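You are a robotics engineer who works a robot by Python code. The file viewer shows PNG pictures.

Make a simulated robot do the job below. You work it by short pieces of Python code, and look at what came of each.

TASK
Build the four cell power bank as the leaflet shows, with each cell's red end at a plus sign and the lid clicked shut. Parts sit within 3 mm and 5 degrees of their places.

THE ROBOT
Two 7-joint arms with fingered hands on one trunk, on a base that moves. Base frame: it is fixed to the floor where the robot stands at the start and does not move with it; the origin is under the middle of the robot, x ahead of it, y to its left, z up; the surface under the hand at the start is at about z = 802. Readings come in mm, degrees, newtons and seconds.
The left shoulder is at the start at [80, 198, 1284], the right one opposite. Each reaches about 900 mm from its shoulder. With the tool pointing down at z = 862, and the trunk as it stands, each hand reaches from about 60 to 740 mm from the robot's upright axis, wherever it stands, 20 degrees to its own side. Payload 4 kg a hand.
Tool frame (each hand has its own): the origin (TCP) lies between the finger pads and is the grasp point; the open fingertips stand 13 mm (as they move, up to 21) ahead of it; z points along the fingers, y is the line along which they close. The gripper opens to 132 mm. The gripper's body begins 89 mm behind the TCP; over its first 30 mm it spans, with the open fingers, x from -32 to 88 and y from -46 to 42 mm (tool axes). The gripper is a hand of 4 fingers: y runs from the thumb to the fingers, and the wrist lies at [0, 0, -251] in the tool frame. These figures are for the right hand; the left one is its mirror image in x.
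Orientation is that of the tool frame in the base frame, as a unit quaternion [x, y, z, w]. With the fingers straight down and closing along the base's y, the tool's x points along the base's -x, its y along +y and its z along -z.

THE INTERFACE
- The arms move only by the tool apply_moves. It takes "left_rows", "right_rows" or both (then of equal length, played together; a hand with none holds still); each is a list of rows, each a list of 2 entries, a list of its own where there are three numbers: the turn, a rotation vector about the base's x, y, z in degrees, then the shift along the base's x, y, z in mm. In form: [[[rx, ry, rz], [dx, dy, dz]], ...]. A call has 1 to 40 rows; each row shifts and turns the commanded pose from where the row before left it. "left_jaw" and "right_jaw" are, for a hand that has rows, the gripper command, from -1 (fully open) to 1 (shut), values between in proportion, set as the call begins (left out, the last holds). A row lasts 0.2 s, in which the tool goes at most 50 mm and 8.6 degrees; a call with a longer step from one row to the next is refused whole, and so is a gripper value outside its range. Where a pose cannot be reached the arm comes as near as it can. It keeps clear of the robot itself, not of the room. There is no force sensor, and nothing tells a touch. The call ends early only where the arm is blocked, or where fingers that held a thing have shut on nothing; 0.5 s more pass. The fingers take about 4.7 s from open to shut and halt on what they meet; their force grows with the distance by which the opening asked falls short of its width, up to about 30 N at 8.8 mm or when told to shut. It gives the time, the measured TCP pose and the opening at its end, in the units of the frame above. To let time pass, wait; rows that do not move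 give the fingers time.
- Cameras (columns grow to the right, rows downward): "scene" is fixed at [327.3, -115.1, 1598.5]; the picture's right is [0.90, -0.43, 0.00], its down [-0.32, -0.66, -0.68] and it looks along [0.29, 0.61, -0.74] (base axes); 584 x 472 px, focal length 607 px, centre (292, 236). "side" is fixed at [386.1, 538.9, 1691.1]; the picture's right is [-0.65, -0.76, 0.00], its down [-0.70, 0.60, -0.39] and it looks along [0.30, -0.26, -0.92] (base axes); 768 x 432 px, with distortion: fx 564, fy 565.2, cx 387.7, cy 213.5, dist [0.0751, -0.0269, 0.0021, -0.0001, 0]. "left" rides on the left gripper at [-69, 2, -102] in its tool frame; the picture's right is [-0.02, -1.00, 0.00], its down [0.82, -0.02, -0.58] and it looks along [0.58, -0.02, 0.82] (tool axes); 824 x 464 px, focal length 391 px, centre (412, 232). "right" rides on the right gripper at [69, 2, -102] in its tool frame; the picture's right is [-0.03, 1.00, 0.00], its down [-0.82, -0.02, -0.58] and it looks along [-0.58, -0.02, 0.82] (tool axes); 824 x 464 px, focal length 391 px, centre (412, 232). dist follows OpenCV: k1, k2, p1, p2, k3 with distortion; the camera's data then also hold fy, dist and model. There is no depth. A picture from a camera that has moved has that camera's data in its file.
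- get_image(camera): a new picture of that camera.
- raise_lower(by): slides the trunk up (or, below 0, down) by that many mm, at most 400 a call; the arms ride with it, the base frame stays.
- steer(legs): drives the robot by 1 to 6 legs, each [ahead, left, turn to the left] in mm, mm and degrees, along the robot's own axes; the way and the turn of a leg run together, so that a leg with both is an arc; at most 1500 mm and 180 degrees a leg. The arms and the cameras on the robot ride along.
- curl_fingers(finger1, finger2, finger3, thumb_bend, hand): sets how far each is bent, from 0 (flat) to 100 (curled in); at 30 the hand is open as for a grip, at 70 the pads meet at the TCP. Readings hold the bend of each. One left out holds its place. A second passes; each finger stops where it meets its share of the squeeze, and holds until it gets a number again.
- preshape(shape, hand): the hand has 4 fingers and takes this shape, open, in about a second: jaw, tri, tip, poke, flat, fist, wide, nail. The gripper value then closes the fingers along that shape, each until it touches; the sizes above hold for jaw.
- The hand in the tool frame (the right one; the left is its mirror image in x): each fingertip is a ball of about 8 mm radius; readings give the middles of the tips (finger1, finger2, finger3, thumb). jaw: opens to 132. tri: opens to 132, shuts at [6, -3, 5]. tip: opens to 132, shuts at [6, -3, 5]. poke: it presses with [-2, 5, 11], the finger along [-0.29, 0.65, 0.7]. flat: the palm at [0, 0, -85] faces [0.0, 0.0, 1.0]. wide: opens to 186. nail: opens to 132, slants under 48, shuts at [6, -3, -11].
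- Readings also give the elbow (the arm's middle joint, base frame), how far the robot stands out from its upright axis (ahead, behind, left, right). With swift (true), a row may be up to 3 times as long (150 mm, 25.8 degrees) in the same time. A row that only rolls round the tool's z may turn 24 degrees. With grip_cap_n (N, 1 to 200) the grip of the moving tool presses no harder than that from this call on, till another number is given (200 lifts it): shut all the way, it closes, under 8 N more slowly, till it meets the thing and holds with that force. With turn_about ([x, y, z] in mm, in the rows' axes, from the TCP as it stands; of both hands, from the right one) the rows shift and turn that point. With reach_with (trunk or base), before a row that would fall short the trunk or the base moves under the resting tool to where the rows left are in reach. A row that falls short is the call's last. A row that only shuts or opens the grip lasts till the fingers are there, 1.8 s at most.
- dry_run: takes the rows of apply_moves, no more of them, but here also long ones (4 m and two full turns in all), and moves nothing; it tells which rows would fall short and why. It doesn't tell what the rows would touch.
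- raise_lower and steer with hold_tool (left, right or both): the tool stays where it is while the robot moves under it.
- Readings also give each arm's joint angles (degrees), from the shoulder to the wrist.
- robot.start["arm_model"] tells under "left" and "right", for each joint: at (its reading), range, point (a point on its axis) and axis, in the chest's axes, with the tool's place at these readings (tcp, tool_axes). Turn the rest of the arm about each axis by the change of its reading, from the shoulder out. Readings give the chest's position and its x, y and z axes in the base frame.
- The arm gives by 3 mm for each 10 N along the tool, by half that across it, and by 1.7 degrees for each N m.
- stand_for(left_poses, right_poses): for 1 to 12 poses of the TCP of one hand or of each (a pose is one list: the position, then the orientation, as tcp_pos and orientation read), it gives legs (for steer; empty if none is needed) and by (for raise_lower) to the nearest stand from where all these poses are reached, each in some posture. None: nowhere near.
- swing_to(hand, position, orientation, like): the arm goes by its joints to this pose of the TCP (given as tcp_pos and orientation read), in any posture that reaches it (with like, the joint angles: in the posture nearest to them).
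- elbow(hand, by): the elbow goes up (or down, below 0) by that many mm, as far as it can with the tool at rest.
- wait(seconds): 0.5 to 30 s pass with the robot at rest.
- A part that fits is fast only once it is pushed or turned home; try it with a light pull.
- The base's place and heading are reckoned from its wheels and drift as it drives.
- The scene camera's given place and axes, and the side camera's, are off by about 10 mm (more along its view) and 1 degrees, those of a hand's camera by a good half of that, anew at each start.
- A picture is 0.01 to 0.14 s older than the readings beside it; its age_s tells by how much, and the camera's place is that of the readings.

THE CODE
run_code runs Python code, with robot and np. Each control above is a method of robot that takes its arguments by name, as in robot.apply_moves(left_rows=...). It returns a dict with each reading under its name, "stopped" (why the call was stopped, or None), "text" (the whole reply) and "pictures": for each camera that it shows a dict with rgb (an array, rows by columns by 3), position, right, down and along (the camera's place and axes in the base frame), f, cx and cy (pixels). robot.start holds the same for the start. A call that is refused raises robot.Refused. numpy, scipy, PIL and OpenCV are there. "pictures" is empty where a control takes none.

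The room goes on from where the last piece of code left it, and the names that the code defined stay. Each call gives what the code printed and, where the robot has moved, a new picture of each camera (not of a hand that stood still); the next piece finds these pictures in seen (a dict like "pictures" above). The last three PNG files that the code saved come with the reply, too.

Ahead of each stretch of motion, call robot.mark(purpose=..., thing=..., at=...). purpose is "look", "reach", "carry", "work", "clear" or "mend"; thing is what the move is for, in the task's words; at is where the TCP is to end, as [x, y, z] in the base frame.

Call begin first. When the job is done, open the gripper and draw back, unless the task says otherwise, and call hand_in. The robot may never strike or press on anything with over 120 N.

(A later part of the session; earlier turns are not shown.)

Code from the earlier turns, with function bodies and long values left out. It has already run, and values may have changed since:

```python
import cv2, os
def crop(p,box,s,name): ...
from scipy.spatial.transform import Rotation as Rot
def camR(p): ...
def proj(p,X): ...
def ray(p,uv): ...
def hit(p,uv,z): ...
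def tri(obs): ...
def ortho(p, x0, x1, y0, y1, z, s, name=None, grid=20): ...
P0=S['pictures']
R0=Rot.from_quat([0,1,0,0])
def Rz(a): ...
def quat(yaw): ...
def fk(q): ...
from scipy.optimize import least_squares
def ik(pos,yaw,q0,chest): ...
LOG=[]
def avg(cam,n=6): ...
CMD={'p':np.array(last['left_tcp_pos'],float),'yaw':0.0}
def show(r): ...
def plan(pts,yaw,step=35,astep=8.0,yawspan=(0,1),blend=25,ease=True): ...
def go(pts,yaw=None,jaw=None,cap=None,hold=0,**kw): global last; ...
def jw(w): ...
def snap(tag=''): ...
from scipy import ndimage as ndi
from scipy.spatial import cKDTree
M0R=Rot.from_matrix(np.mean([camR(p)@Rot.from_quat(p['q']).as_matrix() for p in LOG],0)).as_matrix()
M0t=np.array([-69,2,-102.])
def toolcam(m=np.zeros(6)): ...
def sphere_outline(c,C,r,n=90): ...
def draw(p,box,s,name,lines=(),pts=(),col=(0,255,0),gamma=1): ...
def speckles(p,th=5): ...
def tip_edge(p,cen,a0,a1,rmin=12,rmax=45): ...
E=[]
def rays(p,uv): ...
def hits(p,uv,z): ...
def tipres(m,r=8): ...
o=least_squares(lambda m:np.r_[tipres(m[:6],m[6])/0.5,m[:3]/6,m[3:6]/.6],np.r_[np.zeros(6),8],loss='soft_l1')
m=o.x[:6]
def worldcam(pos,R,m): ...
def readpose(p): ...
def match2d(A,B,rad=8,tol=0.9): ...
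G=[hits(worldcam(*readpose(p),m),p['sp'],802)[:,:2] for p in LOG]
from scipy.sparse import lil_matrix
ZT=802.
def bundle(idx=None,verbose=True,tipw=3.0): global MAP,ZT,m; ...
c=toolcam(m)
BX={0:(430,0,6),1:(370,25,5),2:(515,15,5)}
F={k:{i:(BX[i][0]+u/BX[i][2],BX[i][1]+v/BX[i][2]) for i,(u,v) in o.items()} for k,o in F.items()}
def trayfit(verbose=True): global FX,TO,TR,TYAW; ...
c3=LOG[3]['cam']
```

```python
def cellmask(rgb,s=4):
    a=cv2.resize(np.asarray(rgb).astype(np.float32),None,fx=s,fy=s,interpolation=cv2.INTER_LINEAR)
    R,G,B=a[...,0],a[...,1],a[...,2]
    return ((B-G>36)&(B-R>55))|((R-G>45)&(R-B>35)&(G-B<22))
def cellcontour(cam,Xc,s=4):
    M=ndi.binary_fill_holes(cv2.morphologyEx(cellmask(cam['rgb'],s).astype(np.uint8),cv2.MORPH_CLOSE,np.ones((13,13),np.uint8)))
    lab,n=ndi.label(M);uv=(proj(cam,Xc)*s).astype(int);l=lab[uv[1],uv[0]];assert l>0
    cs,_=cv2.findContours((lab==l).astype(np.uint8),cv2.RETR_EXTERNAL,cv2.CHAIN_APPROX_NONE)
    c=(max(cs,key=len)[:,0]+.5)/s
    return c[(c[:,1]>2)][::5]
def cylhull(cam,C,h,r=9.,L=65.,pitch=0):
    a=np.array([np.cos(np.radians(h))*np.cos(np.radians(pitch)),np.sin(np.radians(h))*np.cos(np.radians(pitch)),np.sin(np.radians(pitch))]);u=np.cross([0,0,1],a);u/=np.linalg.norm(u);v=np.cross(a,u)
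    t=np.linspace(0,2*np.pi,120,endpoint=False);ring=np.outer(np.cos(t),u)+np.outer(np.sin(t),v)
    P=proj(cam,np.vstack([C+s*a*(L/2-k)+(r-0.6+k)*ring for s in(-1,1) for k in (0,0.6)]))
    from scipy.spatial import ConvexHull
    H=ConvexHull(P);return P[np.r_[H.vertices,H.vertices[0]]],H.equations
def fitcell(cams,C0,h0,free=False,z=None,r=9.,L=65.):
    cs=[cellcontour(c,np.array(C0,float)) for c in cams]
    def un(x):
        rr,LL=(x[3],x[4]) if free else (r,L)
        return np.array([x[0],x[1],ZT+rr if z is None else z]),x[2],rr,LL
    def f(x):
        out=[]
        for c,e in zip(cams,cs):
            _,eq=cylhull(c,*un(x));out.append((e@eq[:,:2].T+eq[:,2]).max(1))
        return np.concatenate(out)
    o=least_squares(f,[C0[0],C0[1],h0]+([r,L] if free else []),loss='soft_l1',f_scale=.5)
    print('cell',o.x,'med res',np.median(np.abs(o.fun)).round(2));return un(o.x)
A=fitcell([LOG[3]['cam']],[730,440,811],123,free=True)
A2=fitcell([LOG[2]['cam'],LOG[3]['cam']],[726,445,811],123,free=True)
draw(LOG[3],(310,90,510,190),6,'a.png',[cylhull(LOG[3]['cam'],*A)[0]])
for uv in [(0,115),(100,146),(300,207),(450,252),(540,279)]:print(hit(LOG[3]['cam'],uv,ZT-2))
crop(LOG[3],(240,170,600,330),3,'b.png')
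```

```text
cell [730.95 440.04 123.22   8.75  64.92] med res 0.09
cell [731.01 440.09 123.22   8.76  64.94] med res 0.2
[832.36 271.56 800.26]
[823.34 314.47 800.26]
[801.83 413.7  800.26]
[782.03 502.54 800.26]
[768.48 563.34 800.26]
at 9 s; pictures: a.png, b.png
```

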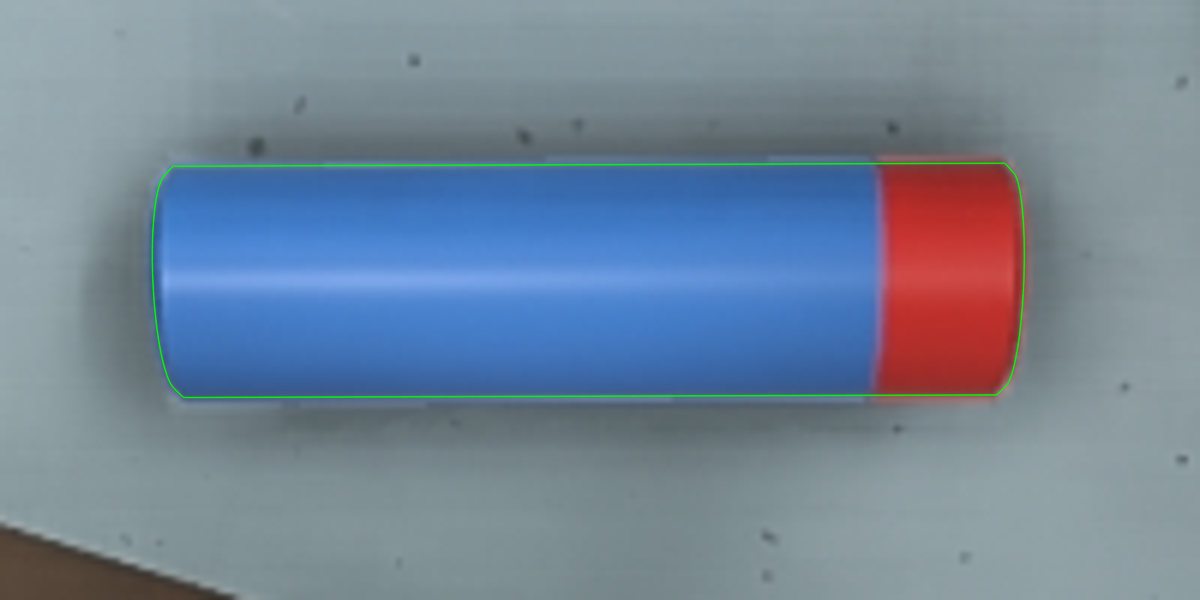

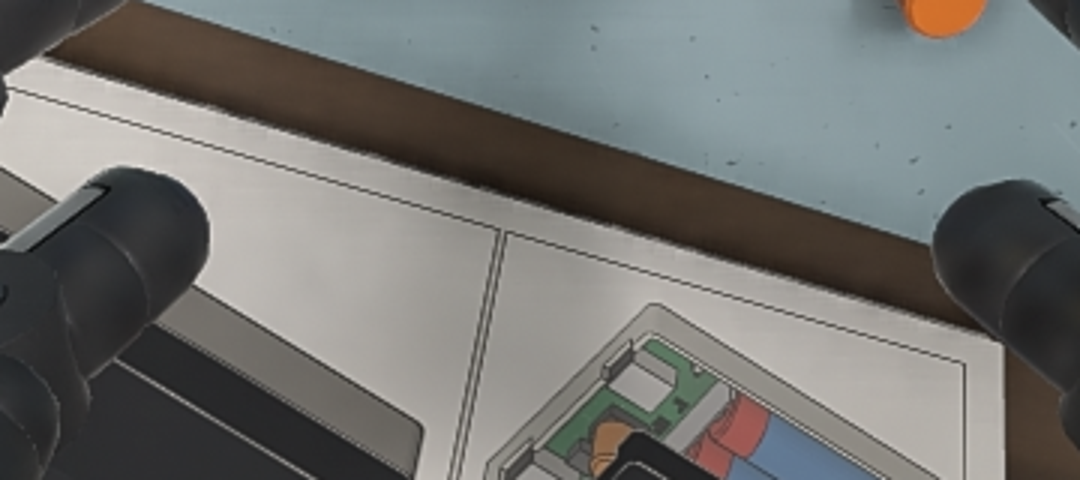

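```python
import time
def TRm(yaw): return (Rz(yaw)*R0).as_matrix()
PIN=np.array([-18,0,5.])
def tcp_for(X,yaw,pt=PIN): return np.array(X,float)-TRm(yaw)@pt
def ptof(p,pt=PIN): return p['pose'][0]+p['pose'][1]@pt
def off(p,pt=PIN):
    return ptof(p,pt)-(p['cmd']+TRm(p['yaw'])@pt)
def yawoff(p): return Rot.from_matrix(p['pose'][1]@TRm(p['yaw']).T).as_rotvec(degrees=True)[2]
def look(tag):
    p=snap(tag);t=time.time();bundle(verbose=False)
    print('d',p['d'],'off',off(p),'rot',Rot.from_matrix(p['pose'][1]@TRm(p['yaw']).T).as_rotvec(degrees=True),'%.1fs'%(time.time()-t));return p
RC=9.1
gA=np.array([731.0,440.05,ZT+RC+5]);yA=123.2-270
go(tcp_for(gA+[0,0,18],yA)-off(LOG[3]),yaw=yA,jaw=jw(77),cap=12,step=20)
p=look('pre A')
A=fitcell([LOG[3]['cam'],p['cam']],[731,440,811],123,free=True,z=ZT+RC)
print(ptof(p))
```

```text
t 10.7 stop None tcp [747.6 451.2 839.6] cmd [749.39 450.74 837.56] yaw -146.75 (-146.80) tilt [ 0.25 -0.04] w 77.1 tip
  tips [[-18.3, 46.1, 5.3], [18.0, 46.6, 4.7], [17.8, -46.0, 5.0], [-18.0, -45.8, 5.0]] bend [47.0, 47.0, 47.0, 47.0] q [26.3, 35.1, 20.2, 44.5, 43.2, -123.7, -40.3] chest [165.6, 2.3, 1280.1]
pic 4 pre A
m [ 5.17  5.58  2.91 -0.1   0.05  0.36] +- [0.33 0.29 0.42 0.06 0.07 0.18] ZT 801.9077508781817 1.2000115386171868 med px 0.03384433704117451 tip 0.6032766762469609
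d [ 0.23 -0.35  0.36  0.02  0.03 -0.13] off [-1.89 -0.44  2.24] rot [-0.03 -0.19 -0.16] 1.4s
cell [730.89 440.22 123.44   8.76  64.83] med res 0.12
[732.44 440.45 834.81]
at 11 s; pictures: scene, left, side
```

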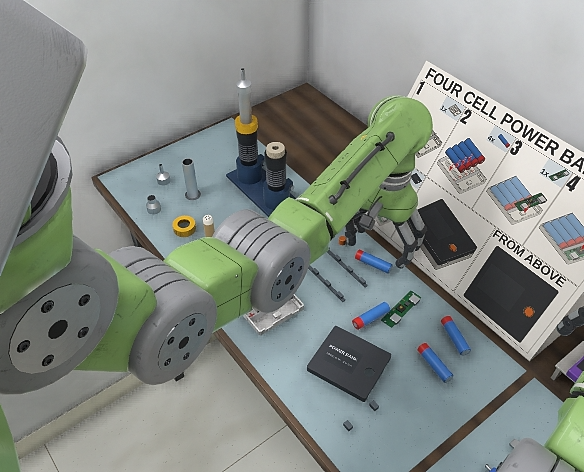

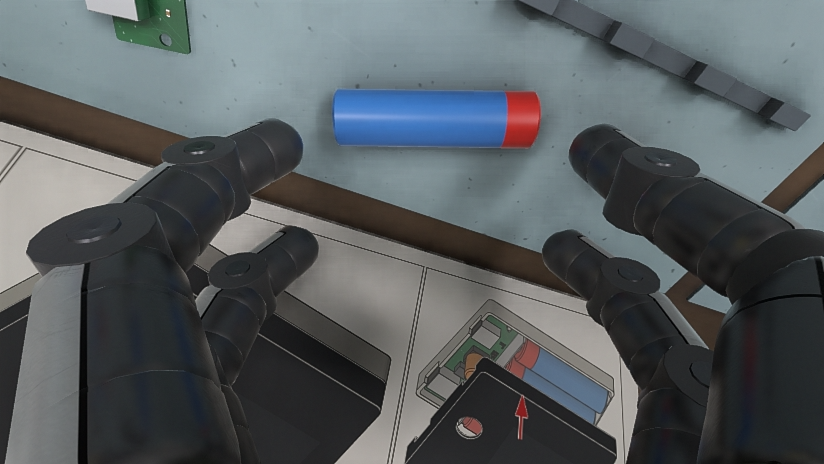

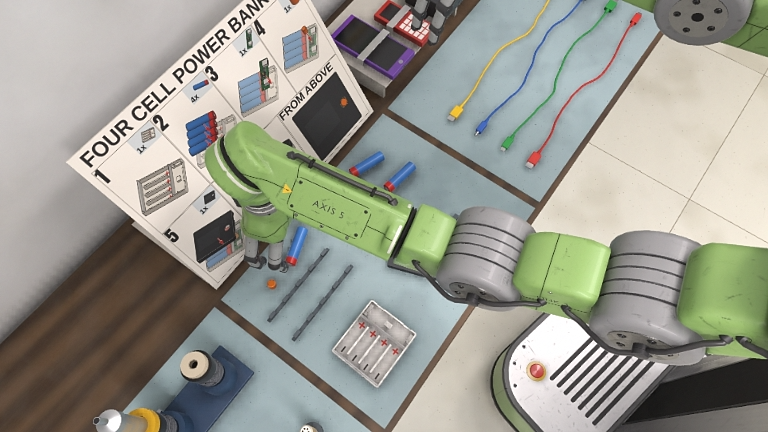

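```python
gA=np.r_[A[0][:2],ZT+RC+4.8];yA=A[1]-270
go(tcp_for(gA,yA)-off(p),yaw=yA,step=8)
p=look('at A');print(ptof(p),gA)
A=fitcell([p['cam']],[731,440,811],123,free=True,z=ZT+RC)
```

```text
t 11.9 stop None tcp [746.8 450.9 820.8] cmd [747.8  450.58 818.56] yaw -146.50 (-146.56) tilt [ 0.14 -0.08] w 77.1 tip
  tips [[-18.3, 46.1, 5.3], [18.0, 46.6, 4.7], [17.8, -46.0, 5.0], [-18.0, -45.8, 5.0]] bend [47.0, 47.0, 47.0, 47.0] q [26.4, 35.5, 17.9, 43.9, 40.9, -119.6, -42.3] chest [165.5, 2.2, 1280.1]
pic 5 at A
m [ 5.12  5.58  2.91 -0.11  0.06  0.36] +- [0.32 0.28 0.42 0.06 0.07 0.17] ZT 801.9169232182825 1.037491852444517 med px 0.03396336669043801 tip 0.6061079499667934
d [-0.17 -0.13 -0.03  0.01 -0.06  0.03] off [-1.53 -0.41  2.25] rot [-0.1  -0.18  0.12] 0.4s
[731.25 440.25 815.81] [730.89 440.22 815.81]
cell [730.95 440.26 123.4    8.8   64.86] med res 0.13
at 12 s; pictures: scene, left, side
```

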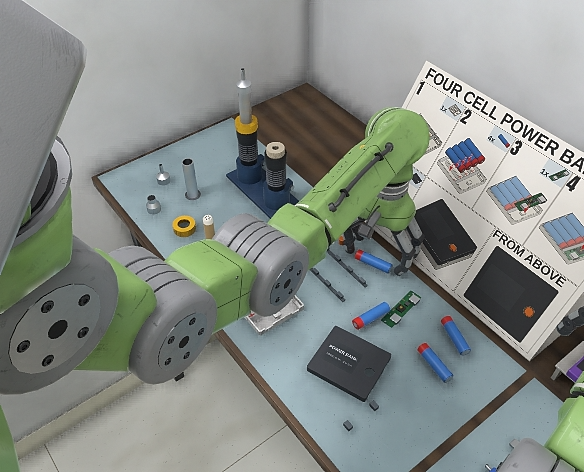

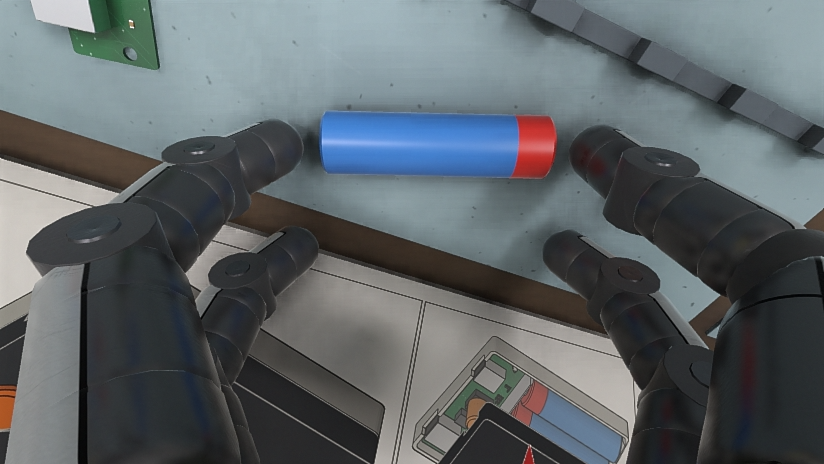

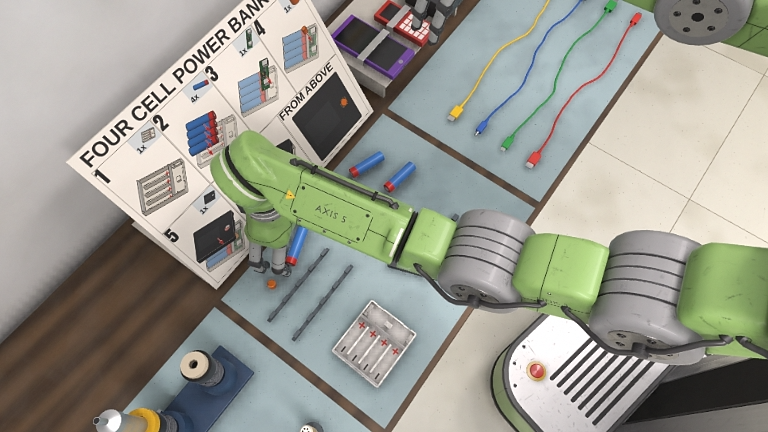

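```python
last=robot.curl_fingers(finger1=56,thumb_bend=56,hand='left');show(last);print(last['text'])
p=look('grip A');print(ptof(p))
A=fitcell([p['cam']],[731,440,811],123,free=True,z=ZT+RC)
draw(p,(260,90,620,210),4,'a.png',gamma=.7);
```

```text
t 13.0 stop None tcp [746.8 451.1 820.7] cmd [747.8  450.58 818.56] yaw -146.50 (-146.56) tilt [ 0.14 -0.08] w 61.0 fingers
  tips [[-18.3, 46.1, 5.3], [18.0, 46.6, 4.7], [17.8, -46.0, 5.0], [-18.2, -29.9, 4.3]] bend [47.0, 47.0, 47.0, 57.0] q [26.4, 35.5, 17.9, 43.9, 40.9, -119.6, -42.3] chest [165.6, 2.3, 1280.1]
t: 13.0
left_tcp_pos: [746.8, 451.1, 820.7]
left_orientation: [0.957, 0.288, 0.001, 0.001]
left_width: 61.0
left_shape: fingers
left_bend: [47.0, 47.0, 47.0, 57.0]
left_fingertips: [[-18.3, 46.1, 5.3], [18.0, 46.6, 4.7], [17.8, -46.0, 5.0], [-18.2, -29.9, 4.3]]
left_joint angles: [26.4, 35.5, 17.9, 43.9, 40.9, -119.6, -42.3]
left_elbow: [467.3, 311.3, 1070.6]
right_tcp_pos: [796.3, 36.8, 1024.7]
right_orientation: [-0.002, 1.0, 0.0, -0.001]
right_width: 132.2
right_shape: jaw
right_bend: [30.0, 30.0, 30.0, 30.0]
right_fingertips: [[17.8, 74.0, 5.5], [-17.8, 73.6, 5.0], [-18.6, -74.2, 4.9], [18.2, -74.1, 4.3]]
right_joint angles: [-22.7, 53.6, 23.5, 38.4, 113.8, 155.0, 46.6]
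right_elbow: [525.0, -77.6, 1178.3]
trunk travel left (down, up): [-693.0, 147.0]
robot x, y, heading: [158.7, 3.3, 0.3]
stands out: [697.0, 275.0, 524.0, 284.0]
chest position: [165.6, 2.3, 1280.1]
chest axes: [[1.0, 0.0027, -0.0035], [-0.0027, 1.0, -0.0016], [0.0035, 0.0016, 1.0]]
pic 6 grip A
m [ 5.09  5.58  2.9  -0.11  0.07  0.35] +- [0.32 0.26 0.41 0.06 0.07 0.17] ZT 801.9271904083281 0.9488382017484834 med px 0.03390172848607025 tip 0.6077497363579176
d [-0.11 -0.12 -0.02  0.   -0.04  0.02] off [-1.52 -0.19  2.16] rot [-0.1  -0.16  0.1 ] 0.4s
[731.26 440.47 815.72]
cell [735.14 434.12 123.24   8.82  64.5 ] med res 0.15
at 13 s; pictures: scene, left, side, a.png
```

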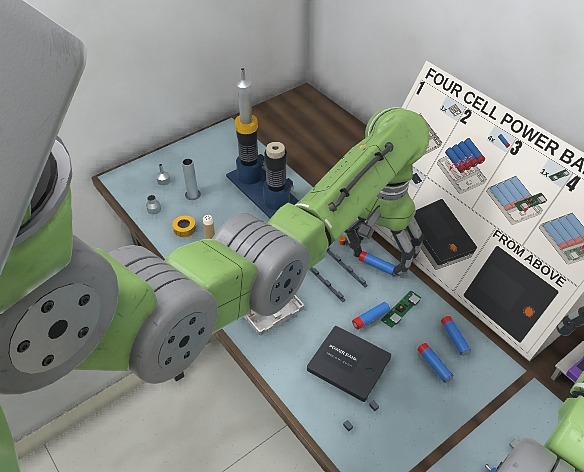

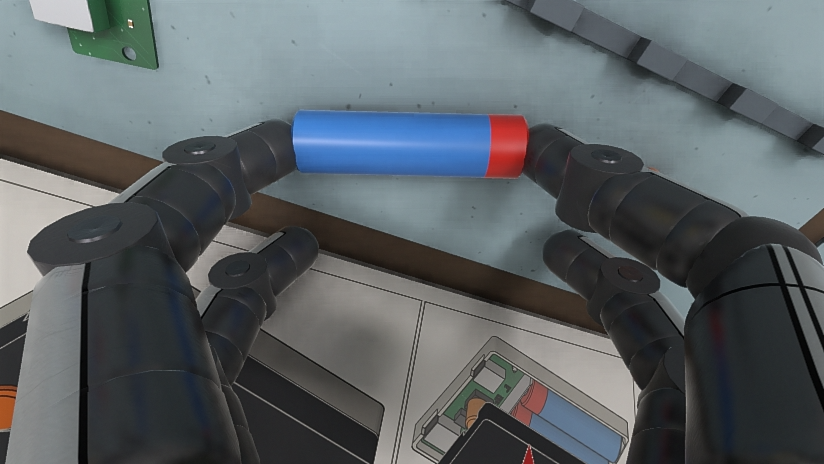

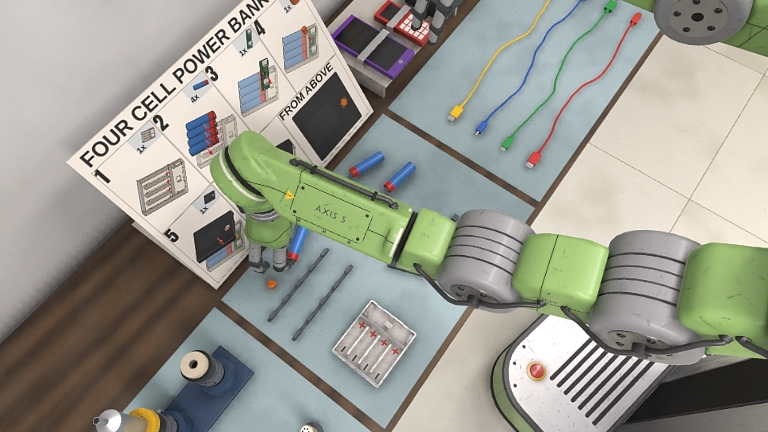

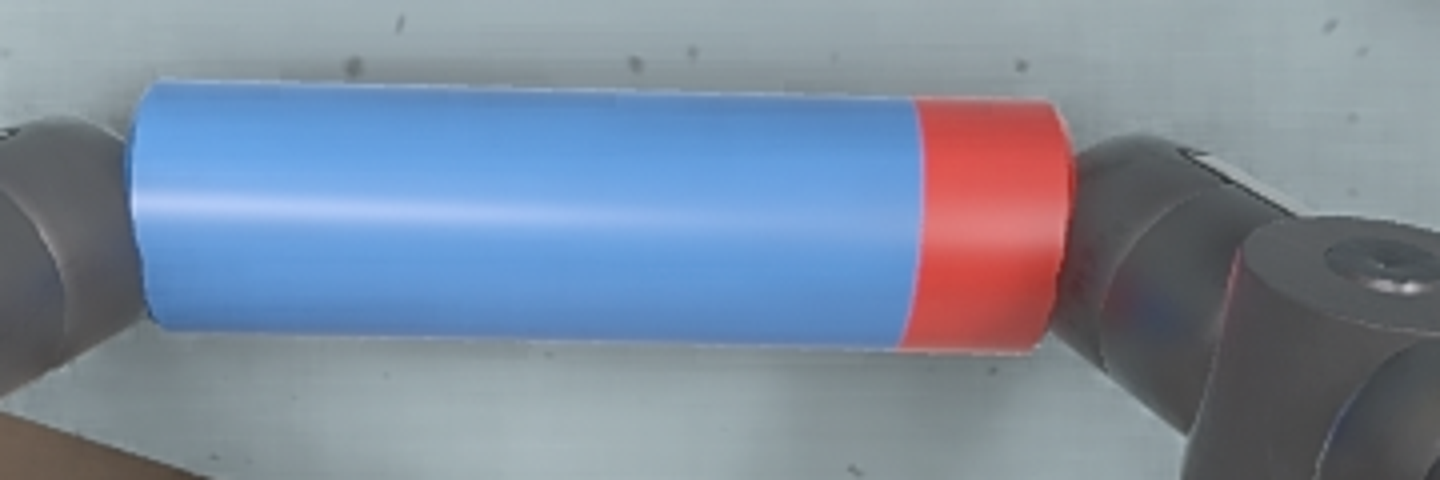

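```python
trayfit(False)
def T(x,y,z): return TO+TR@np.array([x,y,z],float)
def intool(p,X): return p['pose'][1].T@(np.array(X)-p['pose'][0])
held=intool(p,A[0]);print('held',held)
robot.mark(purpose="carry",thing="first cell",at=[float(v) for v in tcp_for(T(33,34.2,18),TYAW,held)])
go(CMD['p']+[-3,0,28],step=12)
p=look('lift A')
def heldfit(p,held,free=True):
    c=toolcam(m);c['rgb']=p['rgb'];e=cellcontour(c,held)
    def f(x):
        _,eq=cylhull(c,np.array([x[0],x[1],x[3]]),x[2],8.82,64.5);return (e@eq[:,:2].T+eq[:,2]).max(1)
    o=least_squares(f,[held[0],held[1],90,held[2]],loss='soft_l1',f_scale=.5);print('in hand x,y,h,z',o.x,np.median(np.abs(o.fun)));return o.x
heldfit(LOG[6],held);heldfit(p,held)
```

```text
tray [531.68 423.14 801.93] 11.950720612903872
held [-18.28   7.42   9.72]
t 14.3 stop None tcp [743.4 451.3 848. ] cmd [744.8  450.58 846.56] yaw -146.50 (-146.56) tilt [ 0.14 -0.08] w 61.0 fingers
  tips [[-18.2, 46.7, 4.2], [18.0, 46.6, 4.7], [17.8, -46.0, 5.0], [-17.7, -29.1, 5.3]] bend [47.0, 47.0, 47.0, 57.0] q [26.5, 33.1, 23.1, 45.4, 44.9, -126.5, -38.3] chest [165.5, 2.5, 1280.5]
pic 7 lift A
m [ 5.1   5.59  2.92 -0.11  0.07  0.34] +- [0.31 0.26 0.41 0.06 0.07 0.17] ZT 801.8162128262097 0.9212125584825107 med px 0.03469903328551243 tip 0.6086699834953964
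d [ 0.04 -0.17  0.38  0.01 -0.03  0.01] off [-1.87 -0.51  1.43] rot [-0.06 -0.21  0.09] 0.5s
in hand x,y,h,z [-18.27   7.42  90.36   9.74] 0.155388213549557
in hand x,y,h,z [-18.24   8.19  90.42   9.98] 0.1430161519391362
at 14 s; pictures: scene, left, side
```

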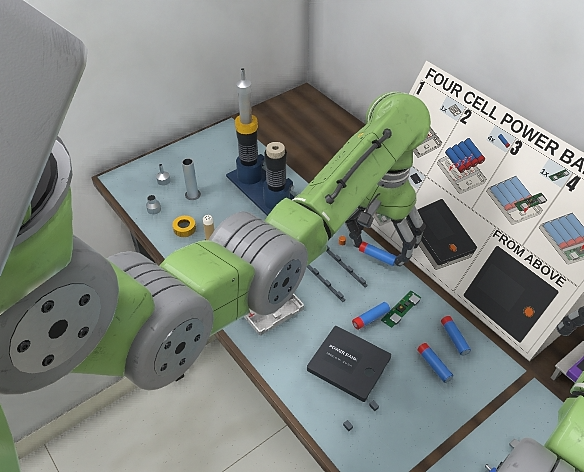

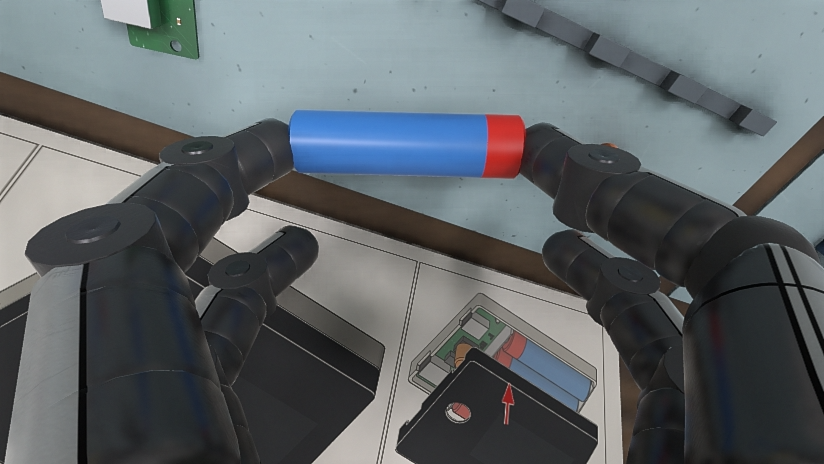

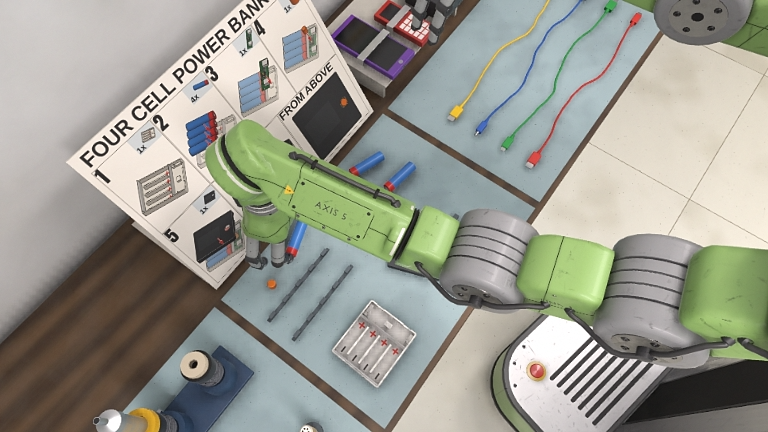

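```python
h=heldfit(p,held);held=np.array([h[0],h[1],h[3]])
yT=TYAW+(h[2]-90)
go([[650,452,868],tcp_for(T(32.8,34.2,38),yT,held)-[-1.3,-1.3,1.2]],yaw=yT,blend=80,step=25)
p=look('over bay1');trayfit(False)
h=heldfit(p,held);held=np.array([h[0],h[1],h[3]])
def inT(X): return TR.T@(np.array(X)-TO)
print('cell in tray frame',inT(ptof(p,held)))
def traylines():
    L=[[(-41.8,0,16),(41.8,0,16)],[(-41.8,68.3,16),(41.8,68.3,16)],[(-42,68.9,10.7),(-42,-26.5,10.7),(42,-26.5,10.7),(42,68.9,10.7)]]
    L+=[[(x,8.3,10.7),(x,59.7,10.7)] for x in(-22,0,22)]
    L+=[[(x-1,-9.7,8.5),(x+1,-9.7,8.5),(x,-9.7,8.5),(x,-9.7,5)] for x in(-38.5,38.5)]
    L+=[[(x-3,11.17,2.05),(x+3,11.17,2.05),(x,11.17,2.05),(x,8,2.05),(x,14,2.05)] for x in(-33,-11,11,33)]
    return [np.array([T(*q) for q in l]) for l in L]
draw(p,(230,60,680,360),3.2,'a.png',[proj(p['cam'],l) for l in traylines()]);
```

```text
in hand x,y,h,z [-18.24   8.19  90.42   9.98] 0.1430161519391362
t 18.8 stop None tcp [539.3 451.5 851.3] cmd [541.93 452.78 848.71] yaw 12.63 (12.37) tilt [-0.1  -0.13] w 61.0 fingers
  tips [[-18.2, 46.7, 4.2], [18.0, 46.6, 4.7], [17.8, -46.0, 5.0], [-17.7, -29.1, 5.3]] bend [47.0, 47.0, 47.0, 57.0] q [40.2, -26.3, 82.2, 48.2, 47.7, -131.1, 110.0] chest [163.6, 0.3, 1279.4]
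pic 8 over bay1
m [ 5.09  5.63  2.93 -0.12  0.08  0.32] +- [0.29 0.24 0.4  0.05 0.06 0.16] ZT 801.8291036036927 0.8801922433720878 med px 0.0350727885324693 tip 0.6133869338551574
d [-0.2   0.39  0.17  0.02  0.02  0.04] off [-3.13 -1.4   2.46] rot [-0.11  0.16  0.32] 0.9s
tray [531.73 423.04 801.83] 11.980355217636117
in hand x,y,h,z [-17.88   8.09  90.21  10.32] 0.5112852906712746
cell in tray frame [30.57 34.46 39.  ]
at 19 s; pictures: scene, left, side, a.png
```

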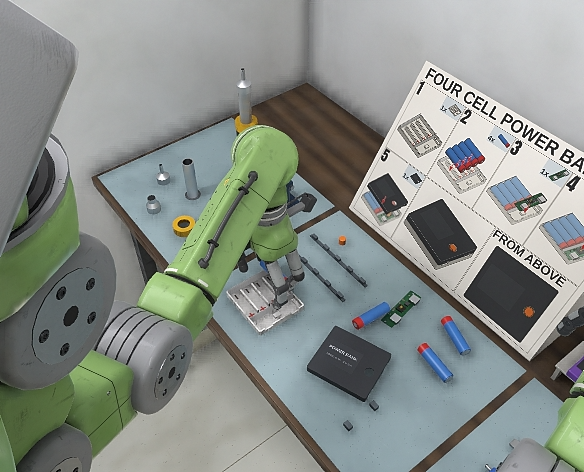

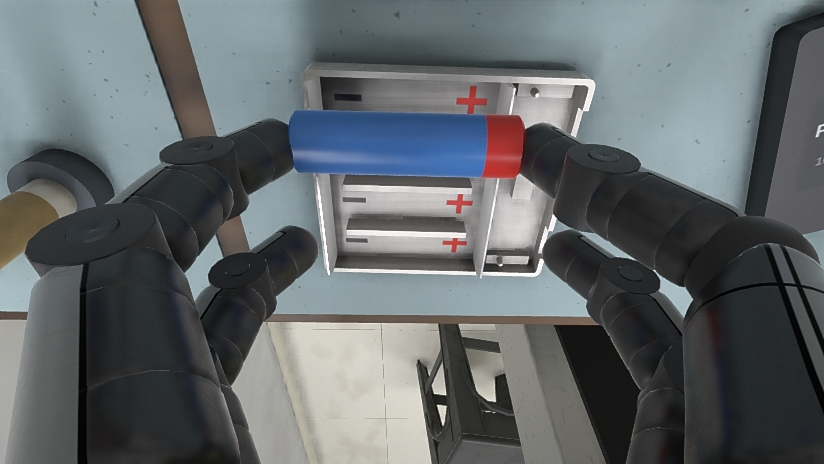

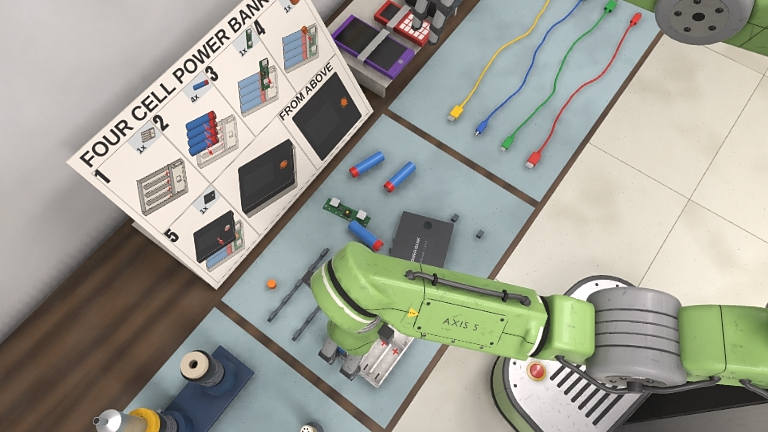

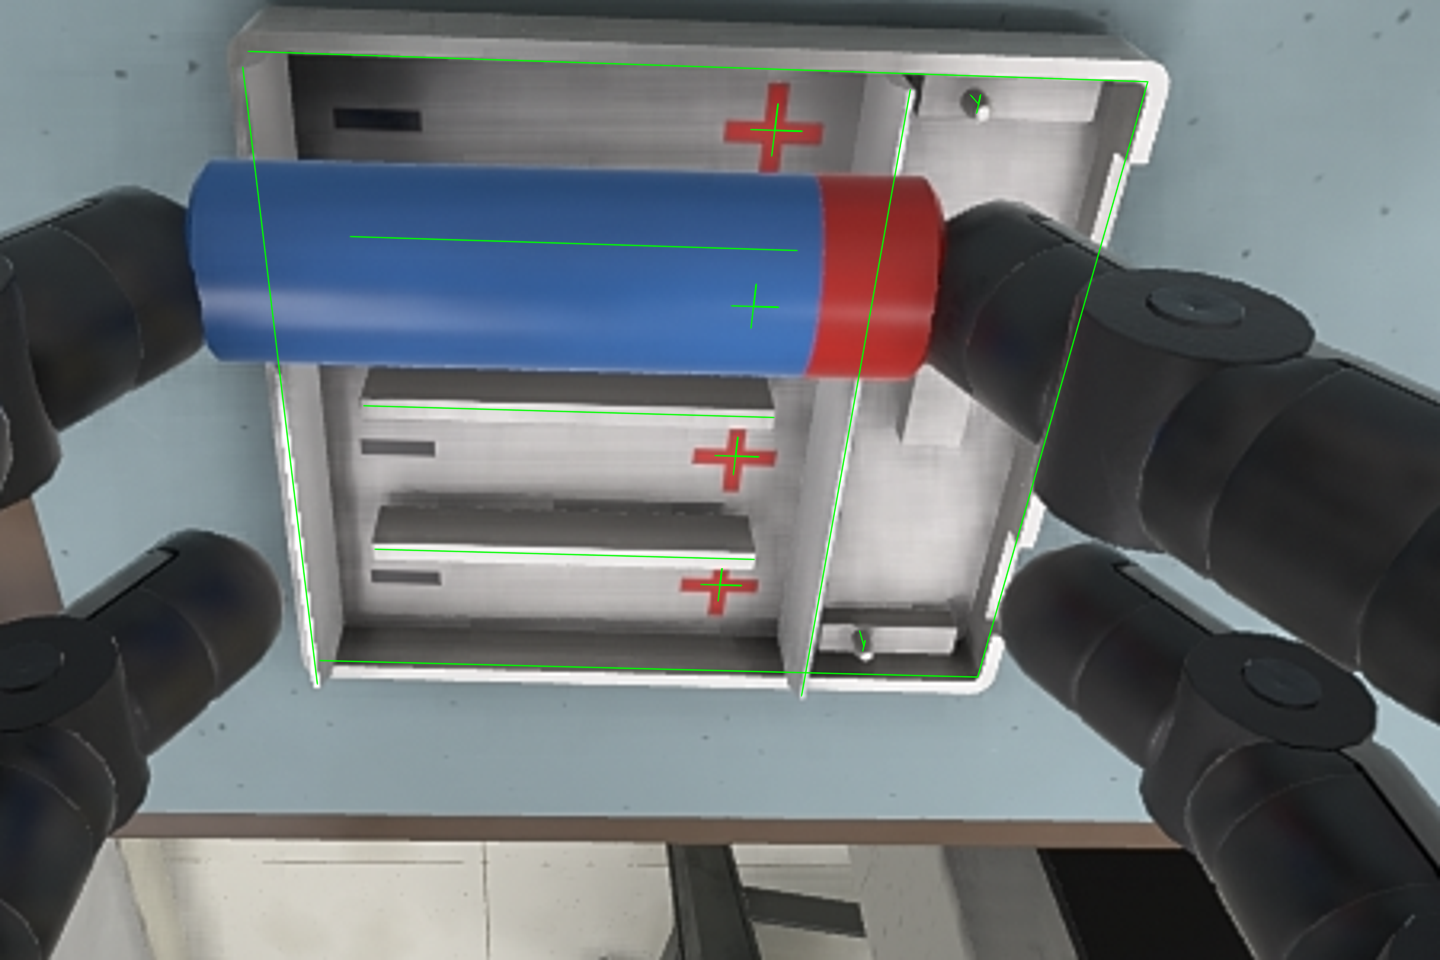

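```python
for uv in [(290,60),(343,625),(866,75),(778,640)]:print(inT(hit(p['cam'],(230+uv[0]/3.2,60+uv[1]/3.2),ZT+2)))
held=np.array([-18.24,8.19,9.98]);yT=TYAW+0.42-yawoff(p)
go(tcp_for(T(32.9,34.15,27),yT,held)-off(p,held),yaw=yT,step=8)
p=look('bay1 mouth');trayfit(False);e=inT(ptof(p,held));print('cell in tray frame',e)
if abs(e[0]-32.9)<1 and abs(e[1]-34.15)<0.6:
    go(tcp_for(T(32.9,34.15,18.3),yT,held)-off(p,held),yaw=yT,step=4)
    p=look('bay1 in');trayfit(False);print('cell in tray frame',inT(ptof(p,held)));heldfit(p,held)
draw(p,(230,60,680,360),3.2,'a.png',[proj(p['cam'],l) for l in traylines()]);
```

```text
[39.02 66.46  2.  ]
[-42.39  66.94   2.  ]
[39.49  1.62  2.  ]
[-43.15   1.4    2.  ]
t 19.6 stop None tcp [540.8 452.  840.9] cmd [543.89 452.87 836.37] yaw 12.40 (12.08) tilt [-0.1  -0.13] w 61.0 fingers
  tips [[-18.2, 46.7, 4.2], [18.0, 46.6, 4.7], [17.8, -46.0, 5.0], [-17.7, -29.1, 5.3]] bend [47.0, 47.0, 47.0, 57.0] q [40.0, -25.3, 80.0, 48.0, 46.3, -128.9, 108.6] chest [163.9, 0.5, 1279.4]
pic 9 bay1 mouth
m [ 5.06  5.59  2.91 -0.12  0.08  0.33] +- [0.28 0.23 0.39 0.05 0.06 0.16] ZT 802.0051605834803 0.8457053507929547 med px 0.03451300351894665 tip 0.6110218335192822
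d [ 0.27 -0.36 -0.8  -0.    0.02  0.02] off [-2.54 -1.25  3.04] rot [-0.12  0.2   0.42] 0.7s
tray [531.71 423.13 802.01] 11.95908019227743
cell in tray frame [33.47 34.1  27.41]
t 20.7 stop None tcp [541.2 452.  829.2] cmd [543.32 452.8  827.26] yaw 12.40 (12.08) tilt [-0.23 -0.02] w 61.0 fingers
  tips [[-18.2, 46.7, 4.2], [18.0, 46.6, 4.7], [17.8, -46.0, 5.0], [-17.7, -29.1, 5.3]] bend [47.0, 47.0, 47.0, 57.0] q [40.0, -24.9, 78.4, 48.2, 45.0, -127.0, 107.4] chest [163.6, 0.3, 1279.4]
pic 10 bay1 in
m [ 5.03  5.58  2.9  -0.11  0.09  0.34] +- [0.27 0.23 0.39 0.05 0.05 0.15] ZT 801.8825104977916 0.813696045649354 med px 0.034243384561544875 tip 0.6112901580451433
d [ 0.43 -0.19  0.32 -0.05 -0.01  0.  ] off [-2.08 -1.01  2.47] rot [-0.05  0.2   0.4 ] 1.0s
tray [531.59 423.14 801.88] 11.957388411150372
cell in tray frame [33.53 34.26 17.87]
in hand x,y,h,z [-16.75   7.99  90.8   11.56] 1.1093766061032113
at 21 s; pictures: scene, left, side, a.png
```

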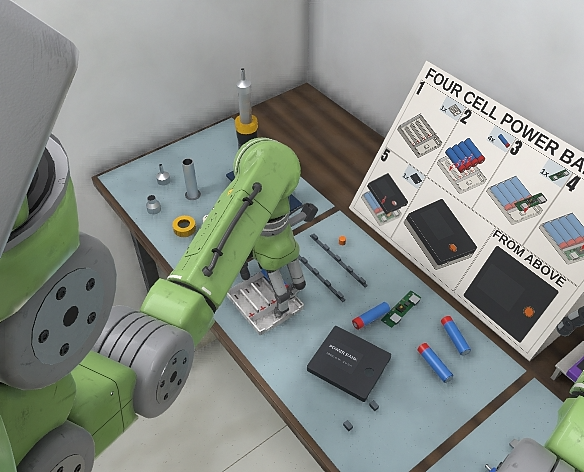

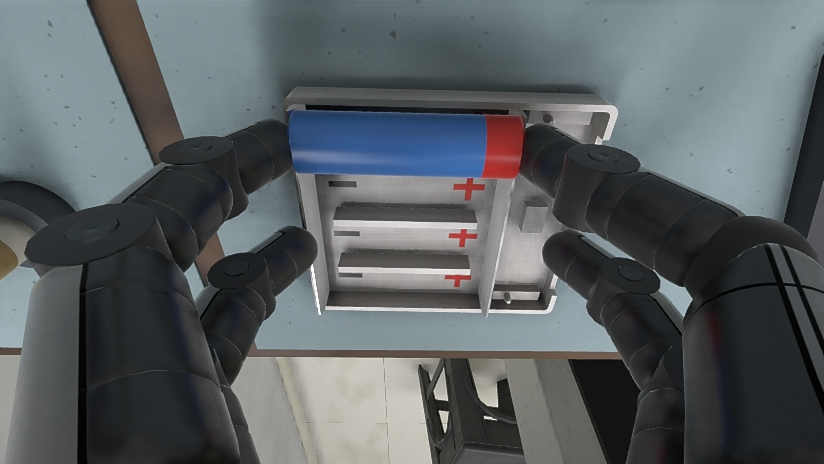

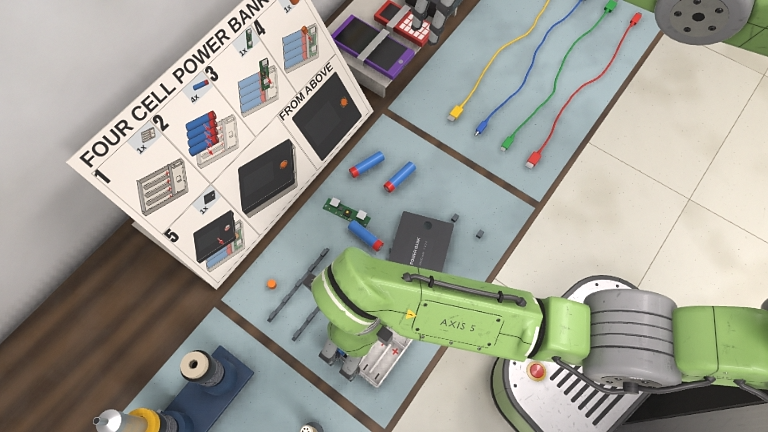

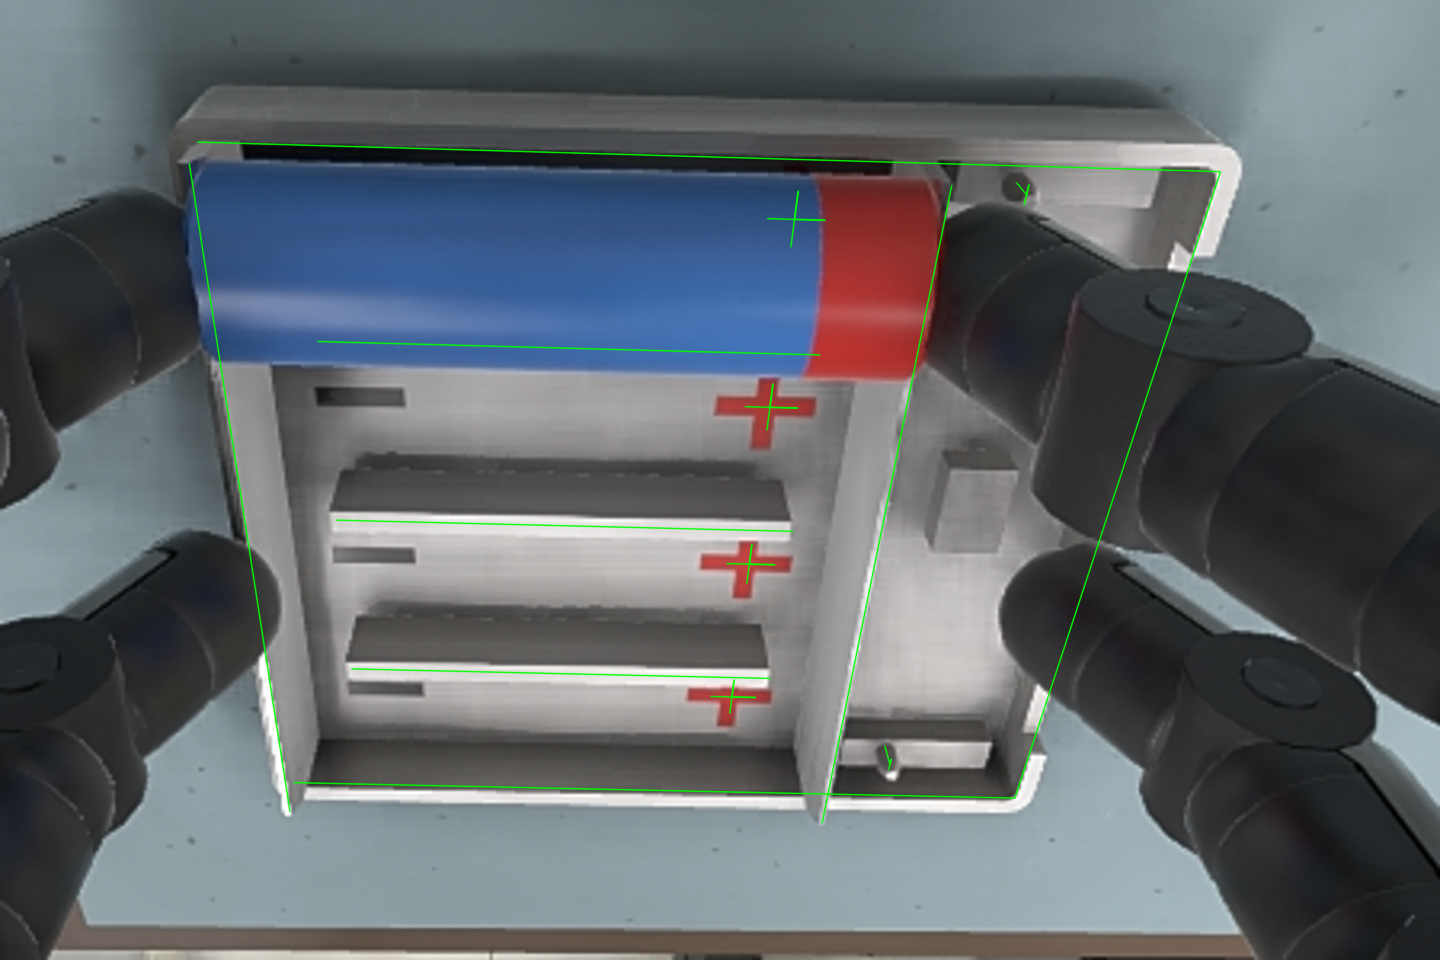

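```python
robot.mark(purpose="clear",thing="first cell",at=[float(v) for v in CMD['p']+[0,0,12]])
last=robot.curl_fingers(finger1=43,thumb_bend=53,hand='left');show(last)
p=look('bay1 released');trayfit(False)
draw(p,(230,60,680,360),3.2,'a.png',[proj(p['cam'],l) for l in traylines()]+[cylhull(p['cam'],T(33,34.6,11.1),TYAW+90,9.1)[0]]);
```

```text
t 21.7 stop None tcp [541.2 451.9 829.3] cmd [543.32 452.8  827.26] yaw 12.40 (12.08) tilt [-0.23 -0.02] w 71.7 fingers
  tips [[-18.6, 51.5, 5.8], [18.0, 46.6, 4.7], [17.8, -46.0, 5.0], [-17.8, -35.2, 5.1]] bend [43.0, 47.0, 47.0, 54.0] q [40.0, -25.0, 78.4, 48.2, 45.0, -127.0, 107.5] chest [163.7, 0.3, 1279.4]
pic 11 bay1 released
m [ 5.02  5.58  2.89 -0.11  0.09  0.34] +- [0.26 0.22 0.39 0.04 0.05 0.15] ZT 801.781922374817 0.7893700536454673 med px 0.033728756627602524 tip 0.6116855194746156
d [ 0.35 -0.15  0.33 -0.02  0.    0.  ] off [-2.17 -1.05  2.52] rot [-0.01  0.21  0.4 ] 0.9s
tray [531.49 423.15 801.78] 11.957108607374323
at 22 s; pictures: scene, left, side, a.png
```

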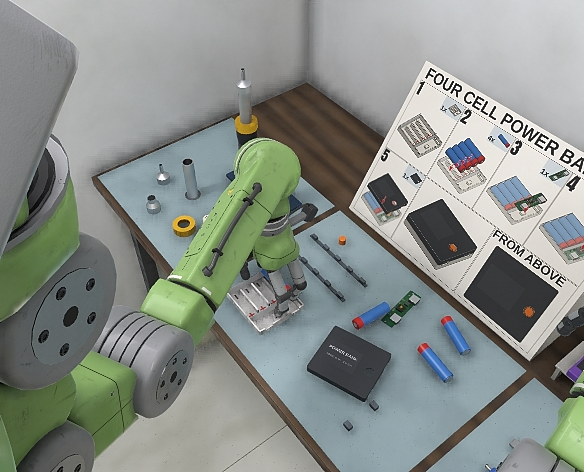

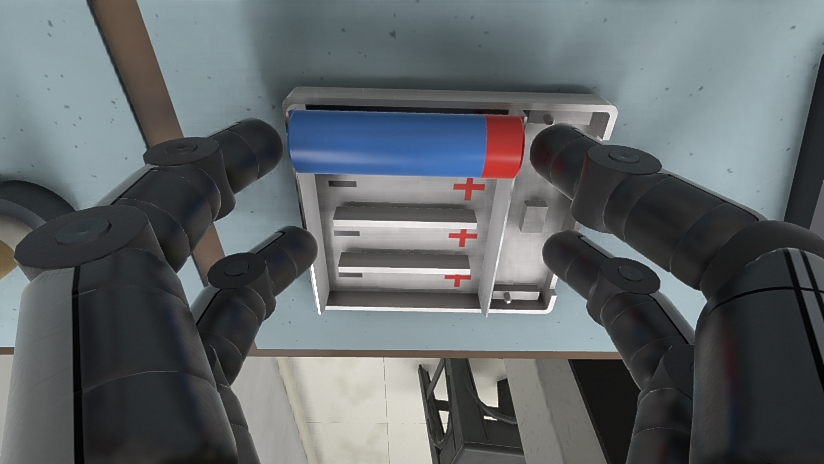

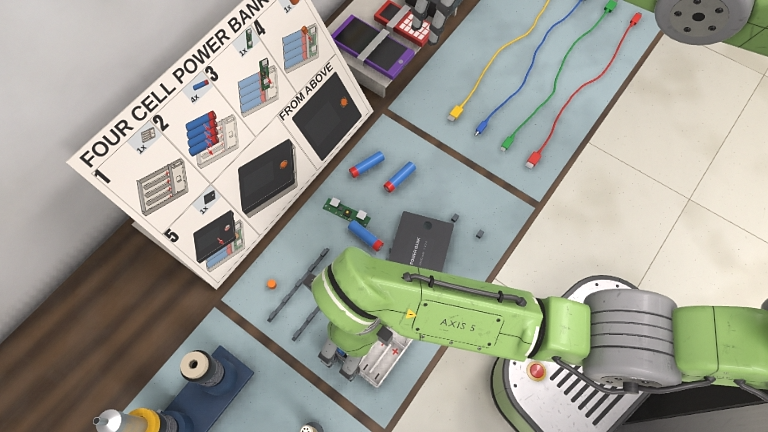

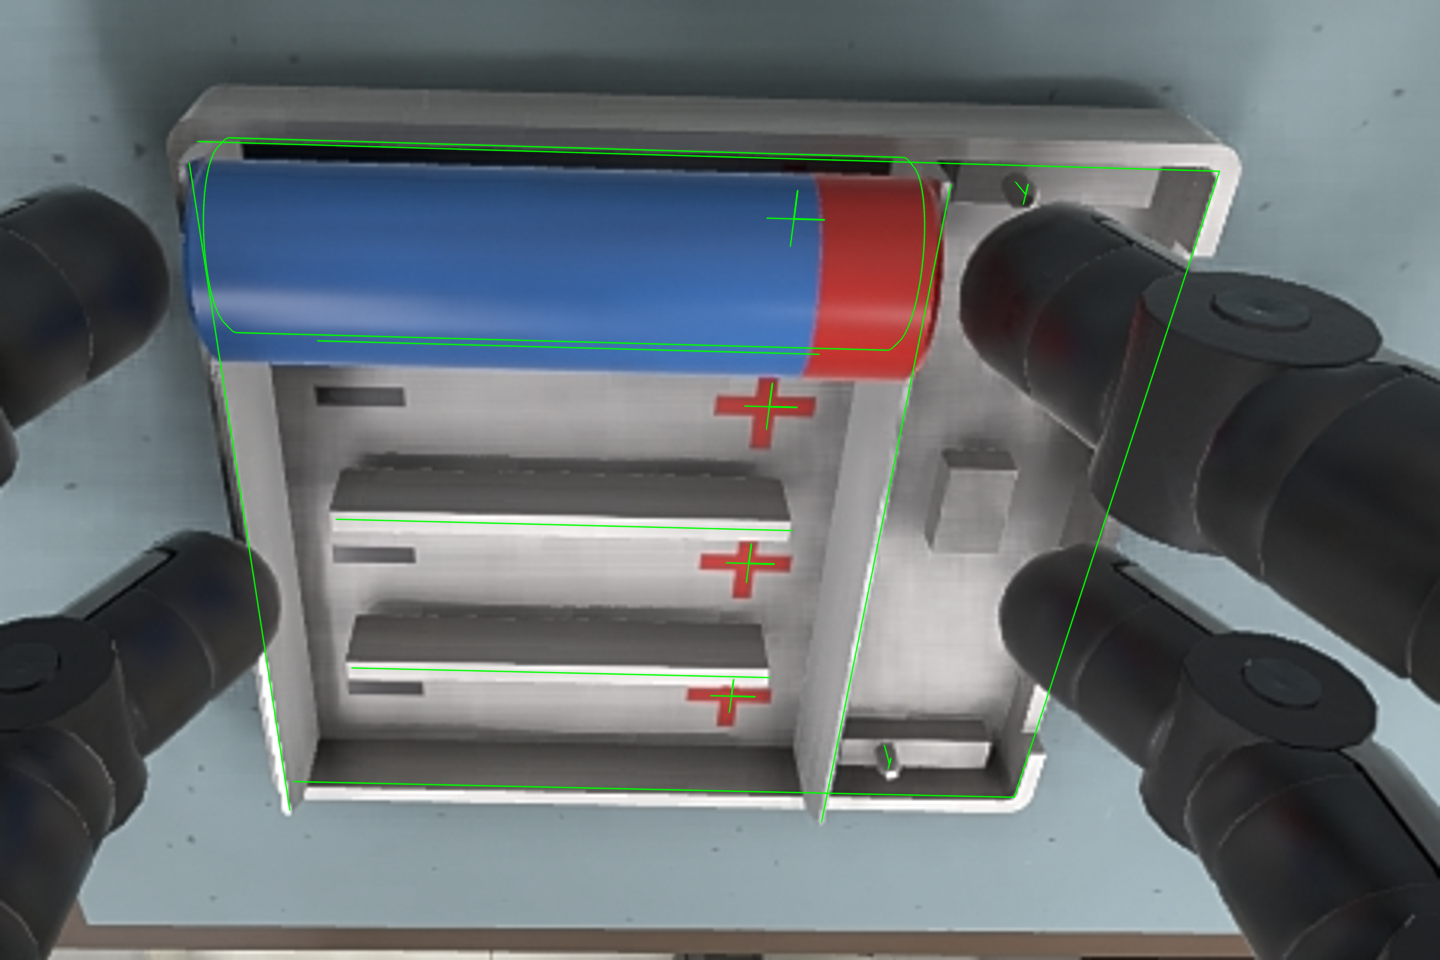

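```python
TSH=np.zeros(3)   # tray shift in its first frame: x,y,yaw
_trayfit=trayfit
def trayfit(verbose=False):
    global TO,TYAW,TR
    _trayfit(verbose);TO=TO+TR@np.r_[TSH[:2],0];TYAW+=TSH[2];TR=Rz(TYAW).as_matrix()
TSH=np.array([0.1,0.55,0]);trayfit()
robot.mark(purpose="work",thing="first cell",at=[float(v) for v in tcp_for(T(33,34.15,26),yT)])
o=off(p)
go(CMD['p']+[0,0,14],step=10)
go(tcp_for(T(33,34.15,38.5),yT)-o,jaw=jw(34),step=2.0,hold=1)
p=look('over cell1');trayfit();print(inT(ptof(p)));o=off(p)
go(tcp_for(T(33,34.15,24),yT)-o,step=3.5)
p=look('press cell1');trayfit();print(inT(ptof(p)))
def seat(x,z=11.1): return cylhull(p['cam'],T(x,34.15,z),TYAW+90,9.1)[0]
draw(p,(230,60,680,360),3.2,'a.png',[proj(p['cam'],l) for l in traylines()]+[seat(33)]);
```

```text
tray [531.49 423.15 801.78] 11.957108607374323
t 22.6 stop None tcp [541.6 450.9 843.4] cmd [543.32 452.8  841.26] yaw 12.40 (12.08) tilt [-0.23 -0.02] w 72.4 fingers
  tips [[-18.6, 51.5, 5.8], [18.0, 46.6, 4.7], [17.8, -46.0, 5.0], [-17.8, -35.2, 5.1]] bend [43.0, 47.0, 47.0, 53.0] q [39.9, -25.8, 81.2, 47.7, 46.6, -129.5, 109.1] chest [163.7, 0.3, 1279.4]
t 24.9 stop None tcp [539.8 460.7 845. ] cmd [541.25 461.24 842.76] yaw 12.40 (12.08) tilt [-0.23 -0.02] w 34.8 tip
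  tips [[-19.1, 25.3, 5.2], [19.1, 25.3, 4.8], [17.3, -24.9, 4.5], [-17.7, -24.9, 4.5]] bend [59.0, 60.0, 60.0, 59.0] q [41.1, -24.5, 80.7, 46.9, 46.7, -129.6, 107.9] chest [163.8, 0.4, 1279.4]
pic 12 over cell1
m [ 5.02  5.59  2.9  -0.1   0.1   0.34] +- [0.25 0.22 0.38 0.04 0.05 0.15] ZT 801.7646607699488 0.7754632515752845 med px 0.03527817710924913 tip 0.6107286966783901
d [-0.18 -0.06  0.15 -0.08 -0.01 -0.01] off [-2.29 -1.01  2.2 ] rot [-0.08  0.2   0.37] 0.6s
tray [531.51 423.17 801.76] 11.954777196738402
[32.87 34.2  38.2 ]
t 26.8 stop None tcp [540.2 461.2 836.2] cmd [541.39 461.22 828.56] yaw 12.40 (12.08) tilt [0.33 0.15] w 33.8 tip
  tips [[-19.1, 25.3, 5.2], [19.1, 25.3, 4.8], [17.3, -24.9, 4.5], [-18.9, -24.8, 5.9]] bend [60.0, 60.0, 60.0, 60.0] q [41.4, -24.2, 78.9, 47.5, 45.4, -127.1, 106.2] chest [163.7, 0.4, 1279.4]
pic 13 press cell1
m [ 5.01  5.59  2.91 -0.1   0.1   0.34] +- [0.25 0.22 0.38 0.04 0.05 0.15] ZT 801.8043947100886 0.7607513656846108 med px 0.03490729017239858 tip 0.6101156410222978
d [-0.08 -0.17 -0.26 -0.03 -0.    0.03] off [-2.05 -0.4   7.32] rot [ 0.1  -0.38  0.41] 0.8s
tray [531.52 423.19 801.8 ] 11.948635469881575
[33.34 34.68 29.07]
at 27 s; pictures: scene, left, side, a.png
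```

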